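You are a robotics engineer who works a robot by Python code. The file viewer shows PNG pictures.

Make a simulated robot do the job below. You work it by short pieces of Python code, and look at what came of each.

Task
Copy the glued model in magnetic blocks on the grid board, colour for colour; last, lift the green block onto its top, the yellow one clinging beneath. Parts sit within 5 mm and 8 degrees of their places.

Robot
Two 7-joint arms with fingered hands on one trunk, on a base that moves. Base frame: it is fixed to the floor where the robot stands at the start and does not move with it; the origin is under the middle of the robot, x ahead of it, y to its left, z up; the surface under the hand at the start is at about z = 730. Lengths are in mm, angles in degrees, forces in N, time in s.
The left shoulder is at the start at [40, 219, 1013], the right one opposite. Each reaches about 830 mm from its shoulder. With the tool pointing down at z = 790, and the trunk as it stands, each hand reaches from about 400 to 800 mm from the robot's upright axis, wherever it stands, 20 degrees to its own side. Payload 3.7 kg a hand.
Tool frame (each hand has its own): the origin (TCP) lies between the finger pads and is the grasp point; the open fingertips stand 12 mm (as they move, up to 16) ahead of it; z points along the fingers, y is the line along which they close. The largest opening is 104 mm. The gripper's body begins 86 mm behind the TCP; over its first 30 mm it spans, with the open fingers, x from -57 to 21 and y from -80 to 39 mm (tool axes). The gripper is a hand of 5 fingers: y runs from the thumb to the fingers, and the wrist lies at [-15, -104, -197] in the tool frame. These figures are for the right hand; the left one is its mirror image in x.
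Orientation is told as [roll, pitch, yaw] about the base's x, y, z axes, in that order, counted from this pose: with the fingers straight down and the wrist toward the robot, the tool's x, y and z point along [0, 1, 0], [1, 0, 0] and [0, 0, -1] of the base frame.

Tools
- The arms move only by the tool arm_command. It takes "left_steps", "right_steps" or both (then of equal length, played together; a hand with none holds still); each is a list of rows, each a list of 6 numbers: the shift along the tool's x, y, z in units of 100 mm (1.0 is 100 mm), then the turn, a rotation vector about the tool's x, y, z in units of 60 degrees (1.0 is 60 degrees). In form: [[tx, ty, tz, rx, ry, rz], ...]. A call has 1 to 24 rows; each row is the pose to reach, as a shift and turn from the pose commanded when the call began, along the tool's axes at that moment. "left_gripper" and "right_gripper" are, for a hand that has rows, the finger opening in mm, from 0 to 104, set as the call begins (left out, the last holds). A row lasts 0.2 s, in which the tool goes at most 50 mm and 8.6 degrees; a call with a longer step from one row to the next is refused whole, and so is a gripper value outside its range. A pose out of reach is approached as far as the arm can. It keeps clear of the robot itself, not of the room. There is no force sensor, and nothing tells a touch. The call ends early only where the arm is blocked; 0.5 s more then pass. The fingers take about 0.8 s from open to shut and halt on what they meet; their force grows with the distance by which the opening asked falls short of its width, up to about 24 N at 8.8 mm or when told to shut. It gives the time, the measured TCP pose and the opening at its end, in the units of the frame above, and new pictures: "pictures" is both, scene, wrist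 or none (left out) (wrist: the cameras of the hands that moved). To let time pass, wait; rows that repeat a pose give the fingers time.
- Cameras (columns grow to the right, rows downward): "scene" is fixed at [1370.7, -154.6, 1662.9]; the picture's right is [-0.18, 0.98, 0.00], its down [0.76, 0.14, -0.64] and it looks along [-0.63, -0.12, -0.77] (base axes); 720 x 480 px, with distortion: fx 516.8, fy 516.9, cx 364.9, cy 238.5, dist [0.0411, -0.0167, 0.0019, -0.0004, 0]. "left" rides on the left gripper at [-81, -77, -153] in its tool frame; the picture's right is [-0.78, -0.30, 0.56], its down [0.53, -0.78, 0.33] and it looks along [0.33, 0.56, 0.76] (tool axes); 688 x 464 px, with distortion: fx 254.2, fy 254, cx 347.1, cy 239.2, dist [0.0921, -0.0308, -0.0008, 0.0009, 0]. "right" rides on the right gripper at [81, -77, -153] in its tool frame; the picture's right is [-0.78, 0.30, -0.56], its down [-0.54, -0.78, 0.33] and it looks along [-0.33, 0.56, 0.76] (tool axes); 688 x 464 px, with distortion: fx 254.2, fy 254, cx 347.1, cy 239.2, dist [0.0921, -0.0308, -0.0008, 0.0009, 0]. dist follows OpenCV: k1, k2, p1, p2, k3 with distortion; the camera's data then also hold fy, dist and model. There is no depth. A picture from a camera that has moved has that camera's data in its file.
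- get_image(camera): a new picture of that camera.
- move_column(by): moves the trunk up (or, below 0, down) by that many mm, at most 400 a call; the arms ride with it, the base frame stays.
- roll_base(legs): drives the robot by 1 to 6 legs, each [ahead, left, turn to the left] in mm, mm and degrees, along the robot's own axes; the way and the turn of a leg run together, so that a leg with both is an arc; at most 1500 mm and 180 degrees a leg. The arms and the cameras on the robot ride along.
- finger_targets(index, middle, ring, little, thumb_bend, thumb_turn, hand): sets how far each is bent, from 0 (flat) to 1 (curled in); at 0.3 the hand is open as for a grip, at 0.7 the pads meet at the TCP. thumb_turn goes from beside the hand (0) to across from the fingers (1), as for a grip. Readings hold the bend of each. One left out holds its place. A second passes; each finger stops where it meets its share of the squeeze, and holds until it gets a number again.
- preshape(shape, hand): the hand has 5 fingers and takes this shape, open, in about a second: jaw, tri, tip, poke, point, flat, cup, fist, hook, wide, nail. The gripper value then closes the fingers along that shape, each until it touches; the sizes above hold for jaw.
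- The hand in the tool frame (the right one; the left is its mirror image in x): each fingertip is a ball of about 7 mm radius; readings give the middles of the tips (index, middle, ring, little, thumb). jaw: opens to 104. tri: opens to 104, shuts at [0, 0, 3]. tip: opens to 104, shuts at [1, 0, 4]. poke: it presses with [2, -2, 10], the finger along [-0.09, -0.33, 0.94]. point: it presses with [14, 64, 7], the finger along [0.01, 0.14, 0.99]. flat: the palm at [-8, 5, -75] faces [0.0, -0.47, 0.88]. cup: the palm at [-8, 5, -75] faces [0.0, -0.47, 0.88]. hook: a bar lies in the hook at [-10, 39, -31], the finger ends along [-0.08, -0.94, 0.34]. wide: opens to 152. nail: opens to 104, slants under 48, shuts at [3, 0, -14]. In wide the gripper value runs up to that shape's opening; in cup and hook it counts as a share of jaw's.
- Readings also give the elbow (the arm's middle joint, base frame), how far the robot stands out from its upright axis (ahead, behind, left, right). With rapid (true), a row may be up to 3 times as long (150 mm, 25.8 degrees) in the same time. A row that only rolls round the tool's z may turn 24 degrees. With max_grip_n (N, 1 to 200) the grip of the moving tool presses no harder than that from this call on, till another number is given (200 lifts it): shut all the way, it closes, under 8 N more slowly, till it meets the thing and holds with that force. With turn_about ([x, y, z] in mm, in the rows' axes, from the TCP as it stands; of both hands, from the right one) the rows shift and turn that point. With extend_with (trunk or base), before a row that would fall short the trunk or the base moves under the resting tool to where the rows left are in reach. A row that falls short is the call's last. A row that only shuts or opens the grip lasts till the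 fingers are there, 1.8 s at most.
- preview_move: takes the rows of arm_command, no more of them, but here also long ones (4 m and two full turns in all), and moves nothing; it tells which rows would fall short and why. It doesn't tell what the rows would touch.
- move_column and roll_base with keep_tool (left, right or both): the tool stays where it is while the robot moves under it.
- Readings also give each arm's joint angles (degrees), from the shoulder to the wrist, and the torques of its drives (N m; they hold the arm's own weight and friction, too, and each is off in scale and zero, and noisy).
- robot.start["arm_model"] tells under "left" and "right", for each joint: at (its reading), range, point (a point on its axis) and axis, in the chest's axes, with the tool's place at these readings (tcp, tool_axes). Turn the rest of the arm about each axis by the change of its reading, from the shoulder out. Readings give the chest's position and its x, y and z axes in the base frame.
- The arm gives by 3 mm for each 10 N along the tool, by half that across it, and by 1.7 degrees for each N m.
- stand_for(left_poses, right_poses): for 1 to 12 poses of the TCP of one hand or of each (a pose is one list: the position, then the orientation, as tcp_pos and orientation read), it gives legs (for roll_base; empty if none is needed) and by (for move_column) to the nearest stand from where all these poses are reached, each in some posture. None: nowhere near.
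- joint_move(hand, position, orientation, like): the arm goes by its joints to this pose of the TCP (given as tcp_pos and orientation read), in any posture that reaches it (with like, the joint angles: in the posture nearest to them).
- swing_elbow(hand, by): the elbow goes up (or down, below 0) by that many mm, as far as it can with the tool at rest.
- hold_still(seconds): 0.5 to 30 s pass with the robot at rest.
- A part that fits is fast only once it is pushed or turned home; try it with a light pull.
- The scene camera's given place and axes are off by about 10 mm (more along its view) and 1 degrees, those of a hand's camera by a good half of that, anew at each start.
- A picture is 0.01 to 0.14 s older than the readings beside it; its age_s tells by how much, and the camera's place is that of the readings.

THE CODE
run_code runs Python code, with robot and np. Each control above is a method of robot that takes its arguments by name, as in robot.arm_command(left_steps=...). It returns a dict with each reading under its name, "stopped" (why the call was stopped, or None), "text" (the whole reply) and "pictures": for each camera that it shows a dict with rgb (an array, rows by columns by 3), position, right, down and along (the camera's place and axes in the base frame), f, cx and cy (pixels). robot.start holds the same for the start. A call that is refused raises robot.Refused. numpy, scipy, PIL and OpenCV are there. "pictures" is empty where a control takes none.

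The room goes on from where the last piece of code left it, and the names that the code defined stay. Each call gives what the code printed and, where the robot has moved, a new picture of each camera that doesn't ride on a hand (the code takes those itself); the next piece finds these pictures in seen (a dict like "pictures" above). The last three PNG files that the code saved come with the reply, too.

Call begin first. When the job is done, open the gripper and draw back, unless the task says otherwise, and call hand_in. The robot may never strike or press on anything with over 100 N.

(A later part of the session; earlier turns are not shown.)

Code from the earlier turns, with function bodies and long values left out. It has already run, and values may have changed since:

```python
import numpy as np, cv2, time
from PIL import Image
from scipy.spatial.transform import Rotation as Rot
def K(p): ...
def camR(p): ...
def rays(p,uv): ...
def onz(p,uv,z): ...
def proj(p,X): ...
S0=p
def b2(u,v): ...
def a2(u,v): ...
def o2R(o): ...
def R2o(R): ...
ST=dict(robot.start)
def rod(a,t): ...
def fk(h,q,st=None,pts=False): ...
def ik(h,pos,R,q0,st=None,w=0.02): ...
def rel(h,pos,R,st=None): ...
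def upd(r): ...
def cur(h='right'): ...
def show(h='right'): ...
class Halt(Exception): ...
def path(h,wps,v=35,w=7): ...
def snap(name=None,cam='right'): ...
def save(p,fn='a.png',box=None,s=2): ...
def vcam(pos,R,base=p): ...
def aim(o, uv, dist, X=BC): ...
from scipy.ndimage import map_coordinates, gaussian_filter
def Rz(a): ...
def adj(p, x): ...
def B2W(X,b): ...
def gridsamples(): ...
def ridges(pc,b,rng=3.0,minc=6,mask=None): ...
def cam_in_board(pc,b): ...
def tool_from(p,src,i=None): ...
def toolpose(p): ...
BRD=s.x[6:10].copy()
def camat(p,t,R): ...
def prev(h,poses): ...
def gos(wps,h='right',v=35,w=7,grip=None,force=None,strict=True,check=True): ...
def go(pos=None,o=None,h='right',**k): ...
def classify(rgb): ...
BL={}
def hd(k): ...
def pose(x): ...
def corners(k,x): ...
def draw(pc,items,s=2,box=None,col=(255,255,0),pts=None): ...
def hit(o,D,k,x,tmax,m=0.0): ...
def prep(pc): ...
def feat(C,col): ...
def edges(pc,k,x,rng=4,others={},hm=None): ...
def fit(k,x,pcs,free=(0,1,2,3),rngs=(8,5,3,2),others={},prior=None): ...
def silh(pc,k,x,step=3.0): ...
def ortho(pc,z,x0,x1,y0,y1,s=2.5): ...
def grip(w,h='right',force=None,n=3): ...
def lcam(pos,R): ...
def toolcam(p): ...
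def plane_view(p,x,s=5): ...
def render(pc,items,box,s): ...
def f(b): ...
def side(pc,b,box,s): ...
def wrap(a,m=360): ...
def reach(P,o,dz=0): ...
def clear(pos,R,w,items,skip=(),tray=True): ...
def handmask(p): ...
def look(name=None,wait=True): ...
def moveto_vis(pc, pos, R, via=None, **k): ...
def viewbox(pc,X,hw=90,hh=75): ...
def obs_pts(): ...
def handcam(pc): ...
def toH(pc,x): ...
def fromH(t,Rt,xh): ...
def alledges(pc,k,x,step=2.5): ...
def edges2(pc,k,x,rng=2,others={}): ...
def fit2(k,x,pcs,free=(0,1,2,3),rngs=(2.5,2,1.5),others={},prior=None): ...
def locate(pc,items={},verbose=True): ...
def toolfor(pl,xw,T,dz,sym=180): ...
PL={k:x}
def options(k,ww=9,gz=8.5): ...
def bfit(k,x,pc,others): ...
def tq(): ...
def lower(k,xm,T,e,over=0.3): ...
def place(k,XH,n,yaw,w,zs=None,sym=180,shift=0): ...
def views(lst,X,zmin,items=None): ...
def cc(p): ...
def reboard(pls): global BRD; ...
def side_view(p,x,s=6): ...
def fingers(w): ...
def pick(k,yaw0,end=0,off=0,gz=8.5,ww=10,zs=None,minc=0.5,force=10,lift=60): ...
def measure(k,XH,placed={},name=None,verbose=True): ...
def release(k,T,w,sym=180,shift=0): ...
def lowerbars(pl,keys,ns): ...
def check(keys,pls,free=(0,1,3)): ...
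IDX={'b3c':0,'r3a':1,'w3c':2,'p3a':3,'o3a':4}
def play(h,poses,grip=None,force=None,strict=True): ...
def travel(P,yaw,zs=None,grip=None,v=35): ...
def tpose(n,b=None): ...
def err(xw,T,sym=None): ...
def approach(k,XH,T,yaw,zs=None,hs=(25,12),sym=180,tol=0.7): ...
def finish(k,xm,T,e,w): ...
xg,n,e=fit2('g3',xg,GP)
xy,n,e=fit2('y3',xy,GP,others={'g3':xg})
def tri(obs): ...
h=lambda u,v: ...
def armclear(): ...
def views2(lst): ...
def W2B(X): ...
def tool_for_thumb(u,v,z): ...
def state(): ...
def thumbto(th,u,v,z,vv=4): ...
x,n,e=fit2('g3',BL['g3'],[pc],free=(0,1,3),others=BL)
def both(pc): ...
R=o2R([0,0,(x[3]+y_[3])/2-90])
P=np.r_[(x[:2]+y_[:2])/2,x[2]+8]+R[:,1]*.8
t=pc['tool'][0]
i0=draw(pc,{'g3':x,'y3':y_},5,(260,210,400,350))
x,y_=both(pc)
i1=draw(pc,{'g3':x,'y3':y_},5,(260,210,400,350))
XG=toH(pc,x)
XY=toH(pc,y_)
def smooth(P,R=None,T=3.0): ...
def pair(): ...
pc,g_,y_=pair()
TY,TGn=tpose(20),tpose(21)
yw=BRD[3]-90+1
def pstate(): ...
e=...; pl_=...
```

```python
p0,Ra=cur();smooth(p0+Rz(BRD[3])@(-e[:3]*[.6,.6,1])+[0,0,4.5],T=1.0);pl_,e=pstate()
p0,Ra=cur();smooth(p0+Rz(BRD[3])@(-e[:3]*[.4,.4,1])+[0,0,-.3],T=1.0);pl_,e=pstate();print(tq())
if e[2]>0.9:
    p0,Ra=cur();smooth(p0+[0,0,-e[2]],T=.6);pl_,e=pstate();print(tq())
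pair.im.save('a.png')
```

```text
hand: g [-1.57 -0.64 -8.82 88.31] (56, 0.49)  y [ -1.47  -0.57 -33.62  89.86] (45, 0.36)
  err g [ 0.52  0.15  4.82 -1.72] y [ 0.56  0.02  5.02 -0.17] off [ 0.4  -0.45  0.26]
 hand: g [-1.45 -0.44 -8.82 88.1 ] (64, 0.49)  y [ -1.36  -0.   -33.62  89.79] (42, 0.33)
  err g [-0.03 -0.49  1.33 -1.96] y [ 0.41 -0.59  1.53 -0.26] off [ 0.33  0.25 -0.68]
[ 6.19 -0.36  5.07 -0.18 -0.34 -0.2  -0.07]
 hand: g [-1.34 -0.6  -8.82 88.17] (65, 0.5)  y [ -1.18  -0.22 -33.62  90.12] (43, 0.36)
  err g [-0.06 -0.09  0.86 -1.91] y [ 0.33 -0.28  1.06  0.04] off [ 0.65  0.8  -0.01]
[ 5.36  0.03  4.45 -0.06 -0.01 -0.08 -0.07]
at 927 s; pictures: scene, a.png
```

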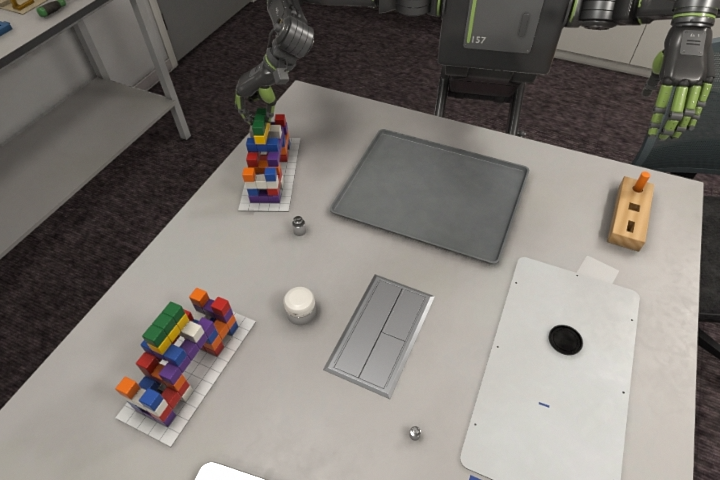

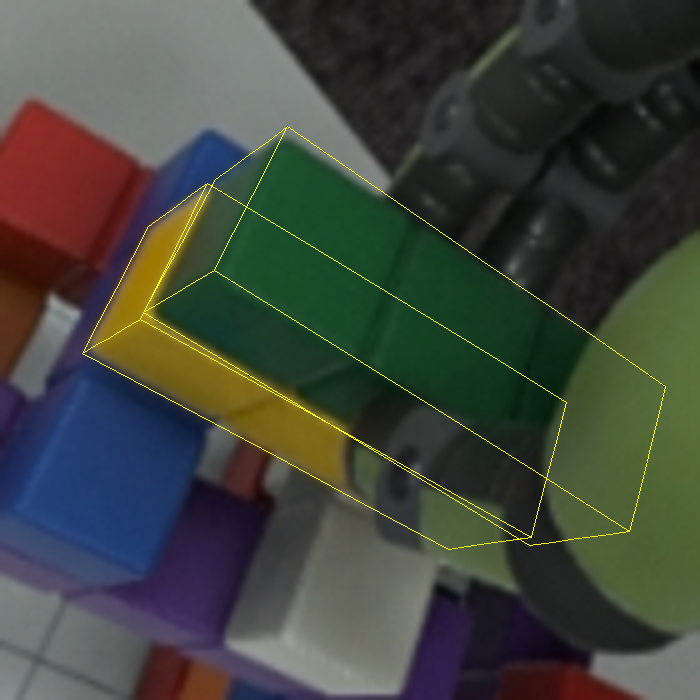

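```python
grip(42,n=5,force=200);p0,_=cur();go(p0+[0,0,22],v=5);go(p0+[0,0,65],v=15)
BL.clear();PL['y3']=TY.copy();PL['g3']=TGn.copy();IDX['y3']=20;IDX['g3']=21
V=views2([((470,-570,965),(0,0,-80)),((400,-520,955),(0,0,-70)),((520,-520,955),(0,0,-95)),((560,-640,955),(0,0,-70)),((400,-640,960),(0,0,-30)),((360,-660,960),(0,0,0))])
rows=[]
for kk in sorted(PL,key=lambda a:IDX[a]):
    x,m,ee=fit2(kk,PL[kk],V,free=(0,1,3),others=PL,rngs=(2.5,2,1.5));e=err(x,tpose(IDX[kk]));print(IDX[kk],kk,'d=%.1f'%np.hypot(*e[:2]),e,m,ee)
    if m>60: PL[kk]=x
check(['g3','y3','b3a','w3b','p5','r5'],V,free=(0,1,2,3))
Image.fromarray(np.vstack([np.hstack([draw(v,{},2,viewbox(v,B2W([0,0,90],BRD),150,140)) for v in VV]) for VV in(V[:3],V[3:])])).save('a.png')
```

```text
locate 58 [ 0.54 -0.28 -0.1  -0.03 -0.05  0.  ] 0.06
   elbow [190.5, -610.7, 1089.8] 234
locate 53 [ 0.64 -0.09 -0.43 -0.03 -0.08  0.1 ] 0.05
   elbow [137.5, -619.5, 1089.6] 255
locate 40 [ 0.35  0.2   0.95 -0.03 -0.02 -0.06] 0.10
   elbow [264.3, -570.3, 1155.0] 250
locate 40 [-0.03 -0.33  0.33 -0.05  0.06 -0.09] 0.06
   elbow [220.5, -596.3, 1134.8] 205
locate 45 [ 0.33 -0.06 -0.23 -0.02 -0.15 -0.08] 0.08
   elbow [51.1, -609.0, 1013.9] 226
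locate 41 [ 0.85  0.24 -0.11  0.03 -0.09 -0.09] 0.07
   elbow [27.5, -602.2, 988.6] 251
0 b3c d=1.0 [-0.68  0.8   0.   -0.98] 97 0.42
1 r3a d=0.8 [0.43 0.71 0.   0.24] 134 0.33
2 w3c d=0.3 [-0.25  0.13  0.   -0.66] 95 0.45
3 p3a d=0.6 [0.57 0.3  0.   0.26] 190 0.36
4 o3a d=1.5 [-1.27  0.82  0.    0.86] 235 0.35
5 w3a d=0.9 [-0.78 -0.49  0.   -0.06] 74 0.32
6 r3b d=1.7 [-1.69 -0.36  0.   -0.28] 220 0.33
7 b3b d=1.9 [-1.88  0.06  0.    1.47] 111 0.47
8 p3b d=0.8 [-0.77 -0.34  0.   -0.48] 164 0.35
9 b3d d=0.7 [-0.36  0.63  0.    2.47] 159 0.4
10 o3b d=0.4 [-0.25 -0.25  0.    0.03] 185 0.35
11 w3d d=1.8 [-0.71  1.71  0.    1.33] 261 0.36
12 r1 d=1.7 [-0.4  -1.67  0.    1.24] 169 0.39
13 o1a d=0.6 [ 0.59  0.16  0.   -2.58] 142 0.36
14 b1 d=1.6 [0.46 1.54 0.   3.05] 333 0.35
15 o1b d=2.7 [ 2.62  0.52  0.   -0.  ] 311 0.36
16 p5 d=1.0 [-0.93 -0.26  0.    0.97] 500 0.37
17 r5 d=1.0 [0.82 0.59 0.   0.52] 306 0.38
18 w3b d=0.4 [-0.34  0.24  0.   -0.38] 292 0.36
19 b3a d=1.4 [-1.2   0.66  0.   -0.01] 416 0.39
20 y3 d=0.5 [ 0.11 -0.44  0.   -0.21] 280 0.44
21 g3 d=0.9 [-0.28 -0.9   0.   -0.57] 658 0.46
    g3 [-0.26 -0.79  0.29 -0.56] 656 0.46
    y3 [-0.02 -0.12  1.74 -0.23] 374 0.43
    b3a [-1.17  0.69  0.14  0.02] 418 0.39
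    w3b [-0.32  0.21 -0.28 -0.26] 295 0.36
    p5 [-0.92 -0.16  0.31  0.96] 500 0.38
    r5 [ 0.8   0.5  -0.23  0.5 ] 306 0.38
at 943 s; pictures: scene, a.png
```

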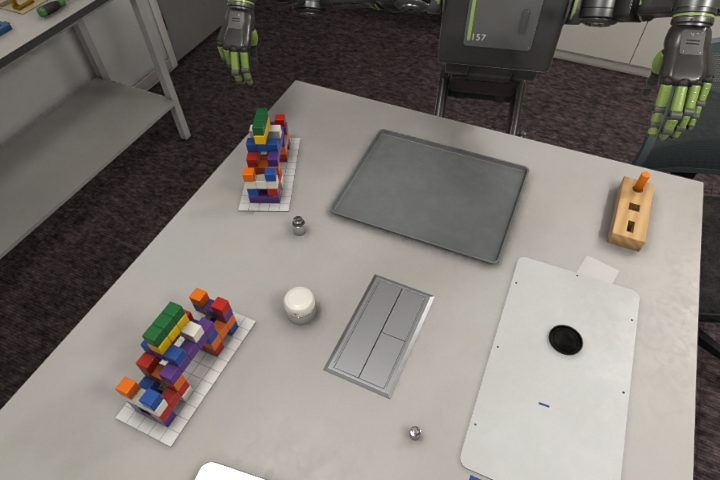

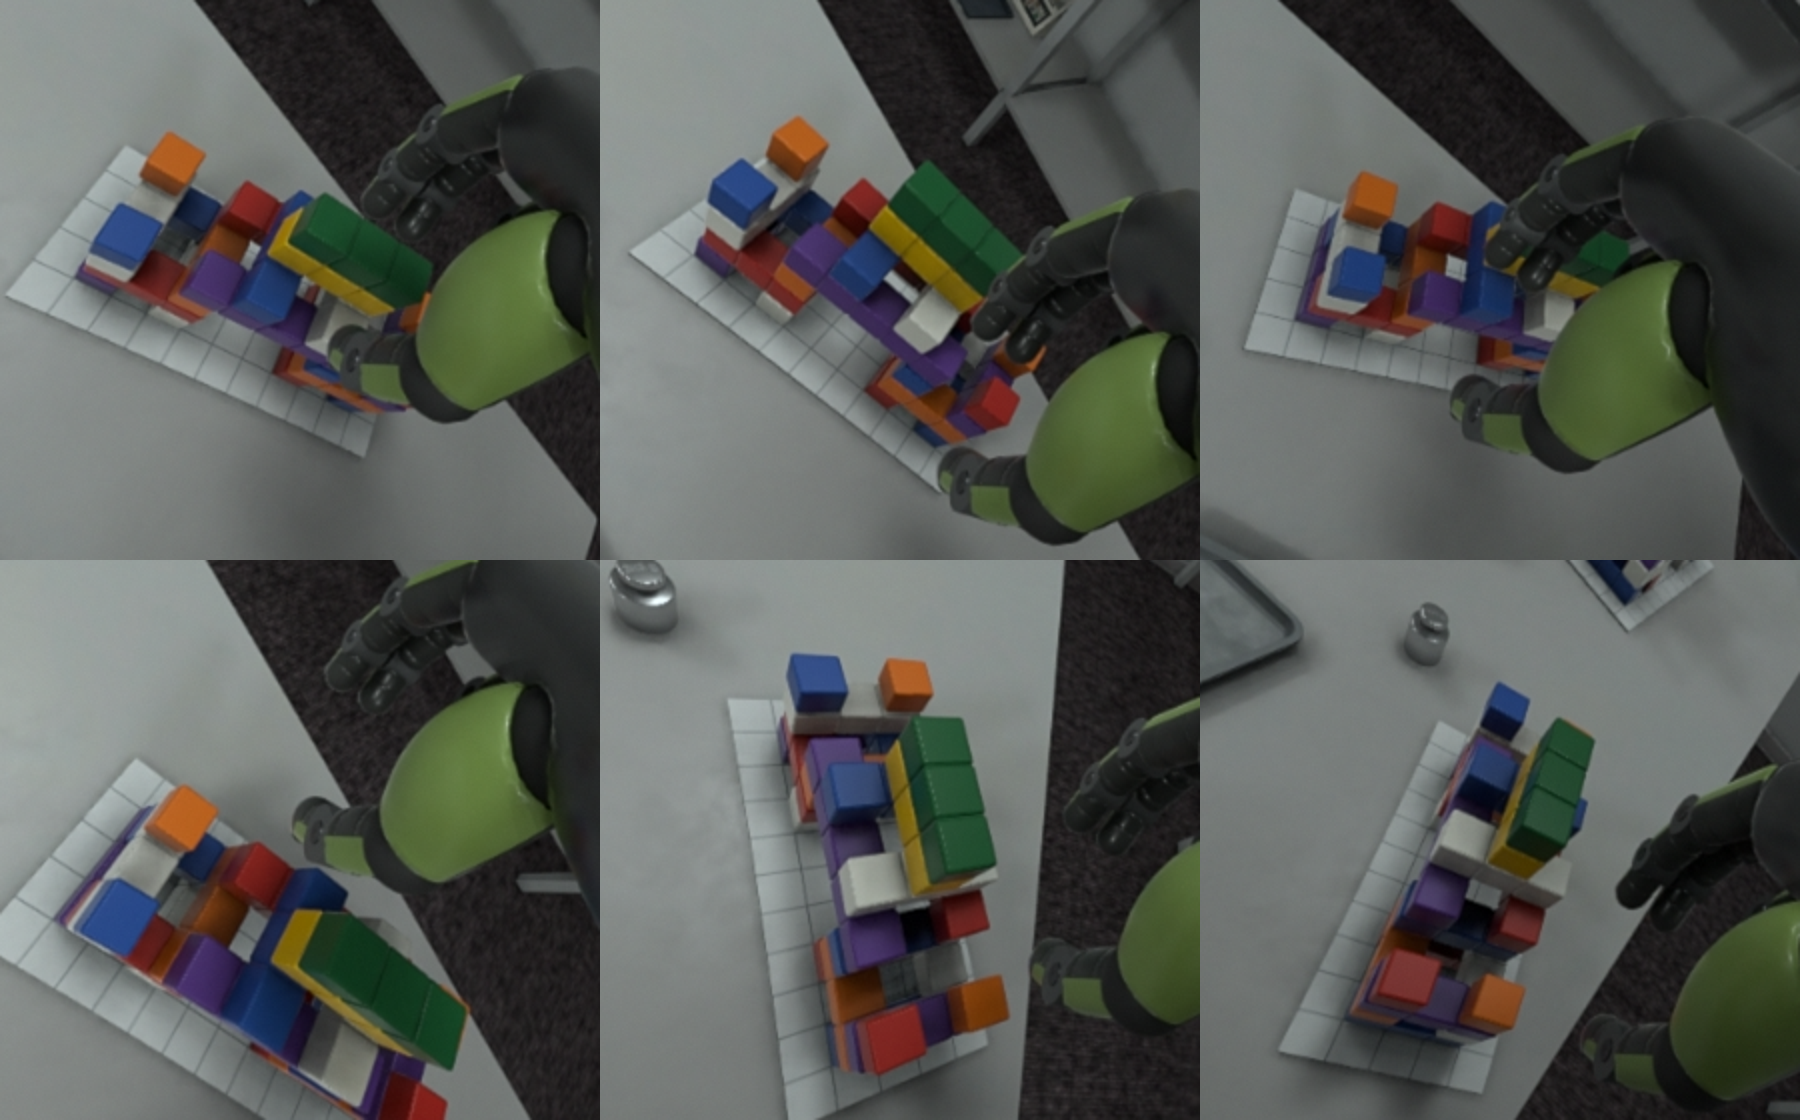

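```python
go((380,-640,1000),(0,0,0));go((470,-380,1000),(0,0,-20),grip=104);go((470,-330,900),(0,0,-50))
upd(robot.hold_still(seconds=3));pc=look('final')
go((480,-300,1010),(0,0,0));upd(robot.hold_still(seconds=8));show()
save(pc,'a.png')
sc=snap('end','scene')
a=np.array(Image.fromarray(sc['rgb']).crop((215,95,325,225)).resize((770,910),Image.LANCZOS));b=np.array(Image.fromarray(sc['rgb']).crop((110,275,264,457)).resize((770,910),Image.LANCZOS))
Image.fromarray(np.hstack([a,b])).save('b.png')
df=np.abs(gaussian_filter(sc['rgb'].astype(float),(.7,.7,0))-gaussian_filter(S0['rgb'].astype(float),(.7,.7,0))).max(2);save(np.clip(df*5,0,255).astype(np.uint8),'c.png',None,1.5)
```

```text
right t=961.9 [480.5, -299.9, 1010.1] [-0.1, -0.2, 0.1] w 103.2 q [128.0, 61.8, -103.3, 129.6, 82.2, -80.0, 68.4] el [242.0, -576.6, 1178.0] chest [70.3, -86.4, 1076.6]
at 962 s; pictures: scene, a.png, b.png, c.png
```

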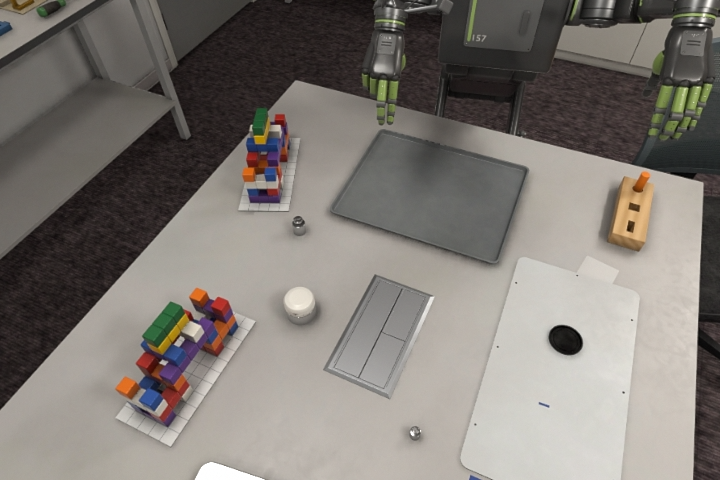

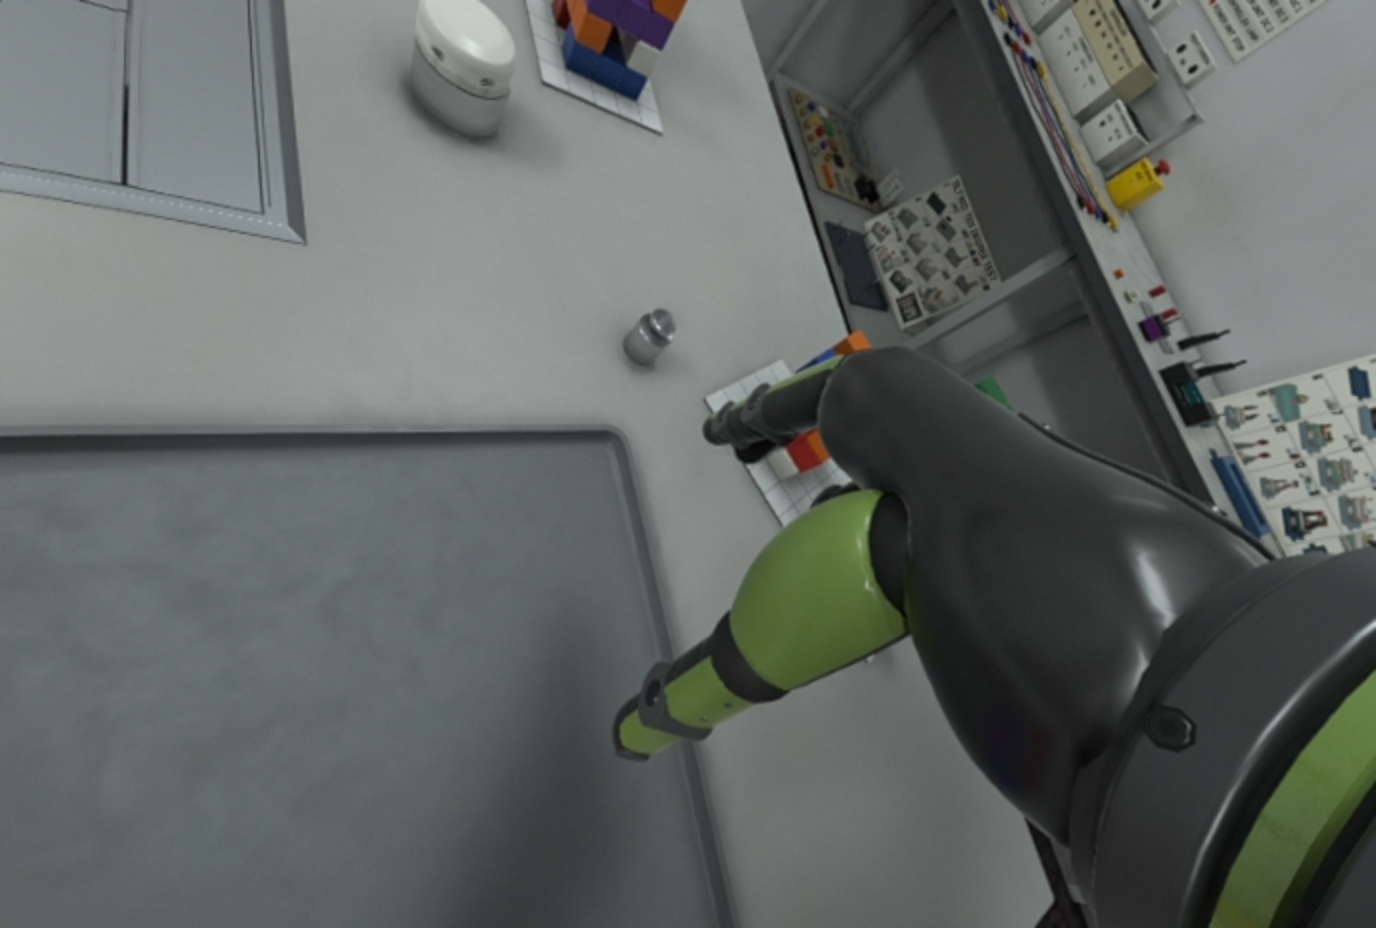

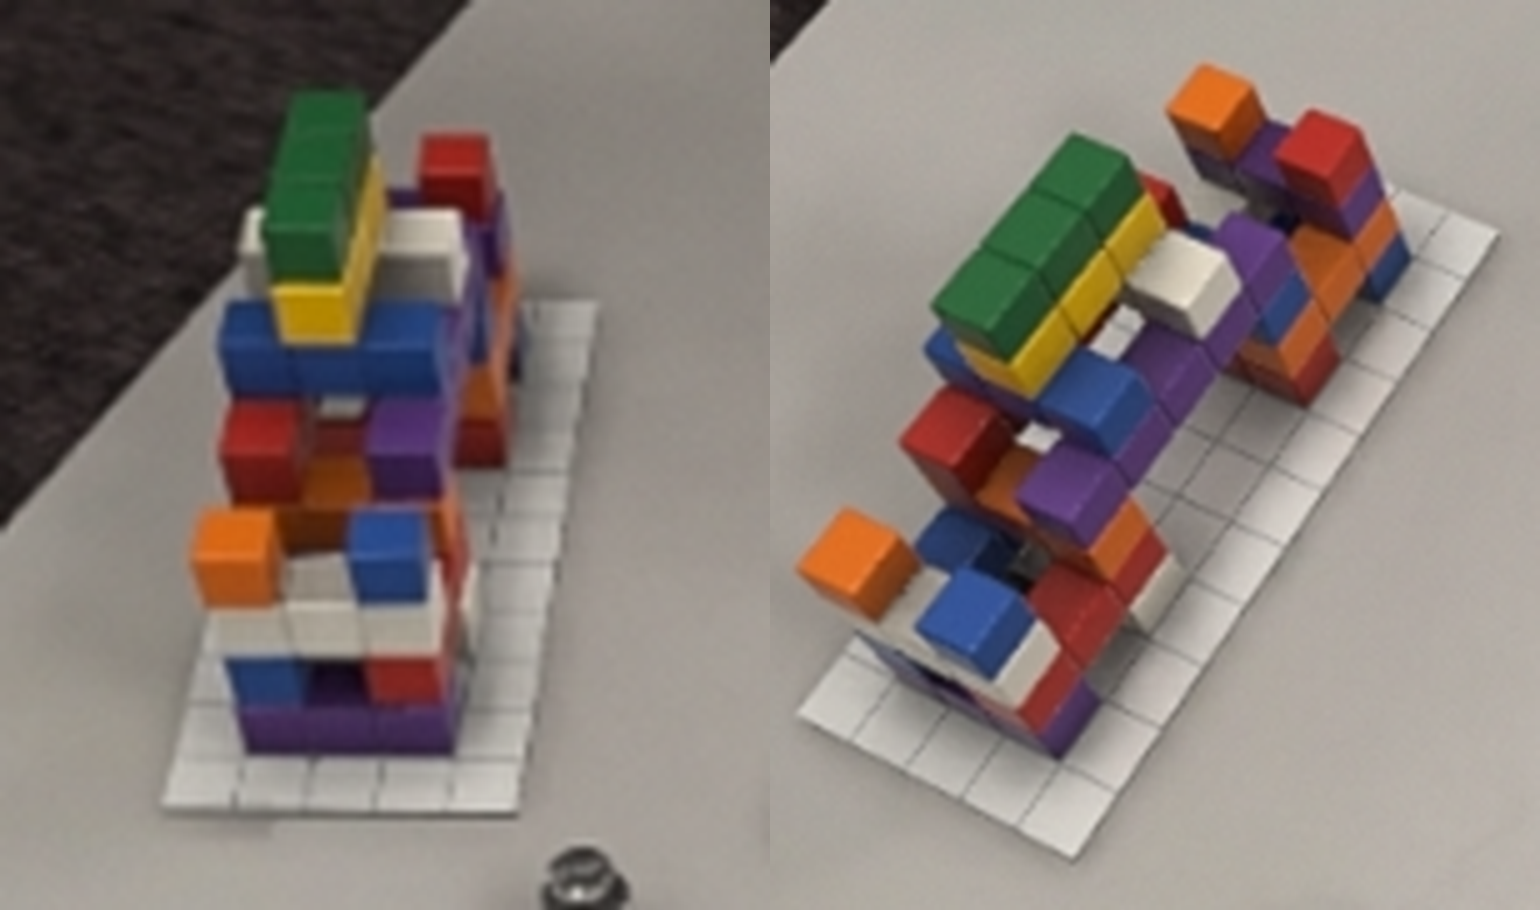

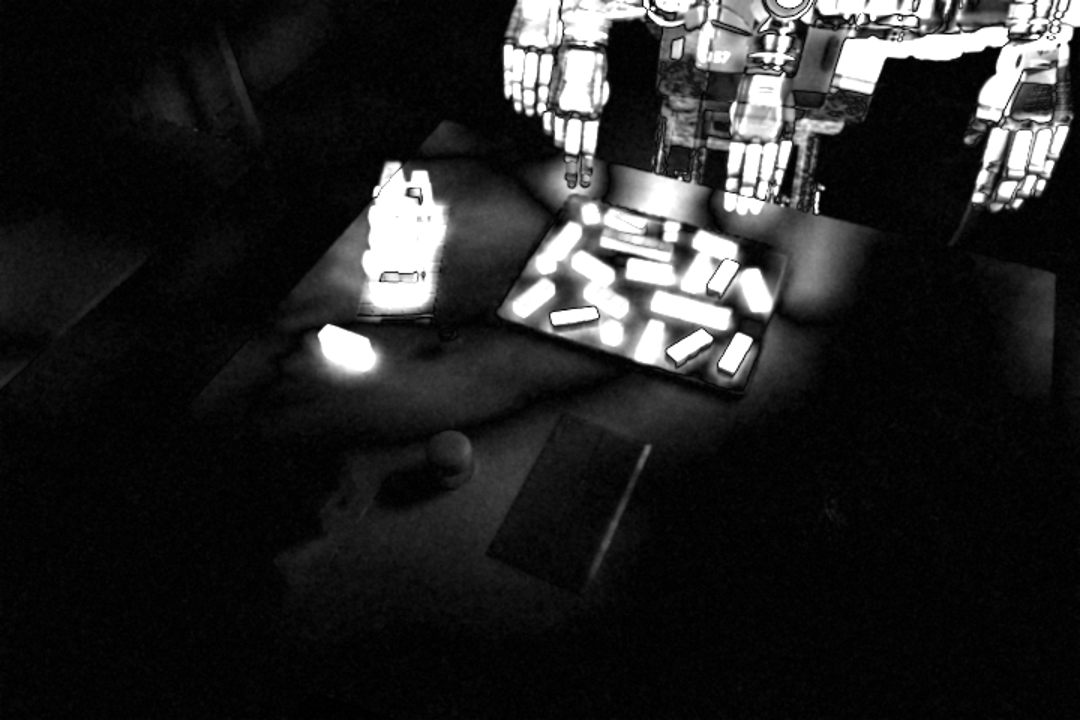

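Request:
hand_in()

```text
Handed in.
```

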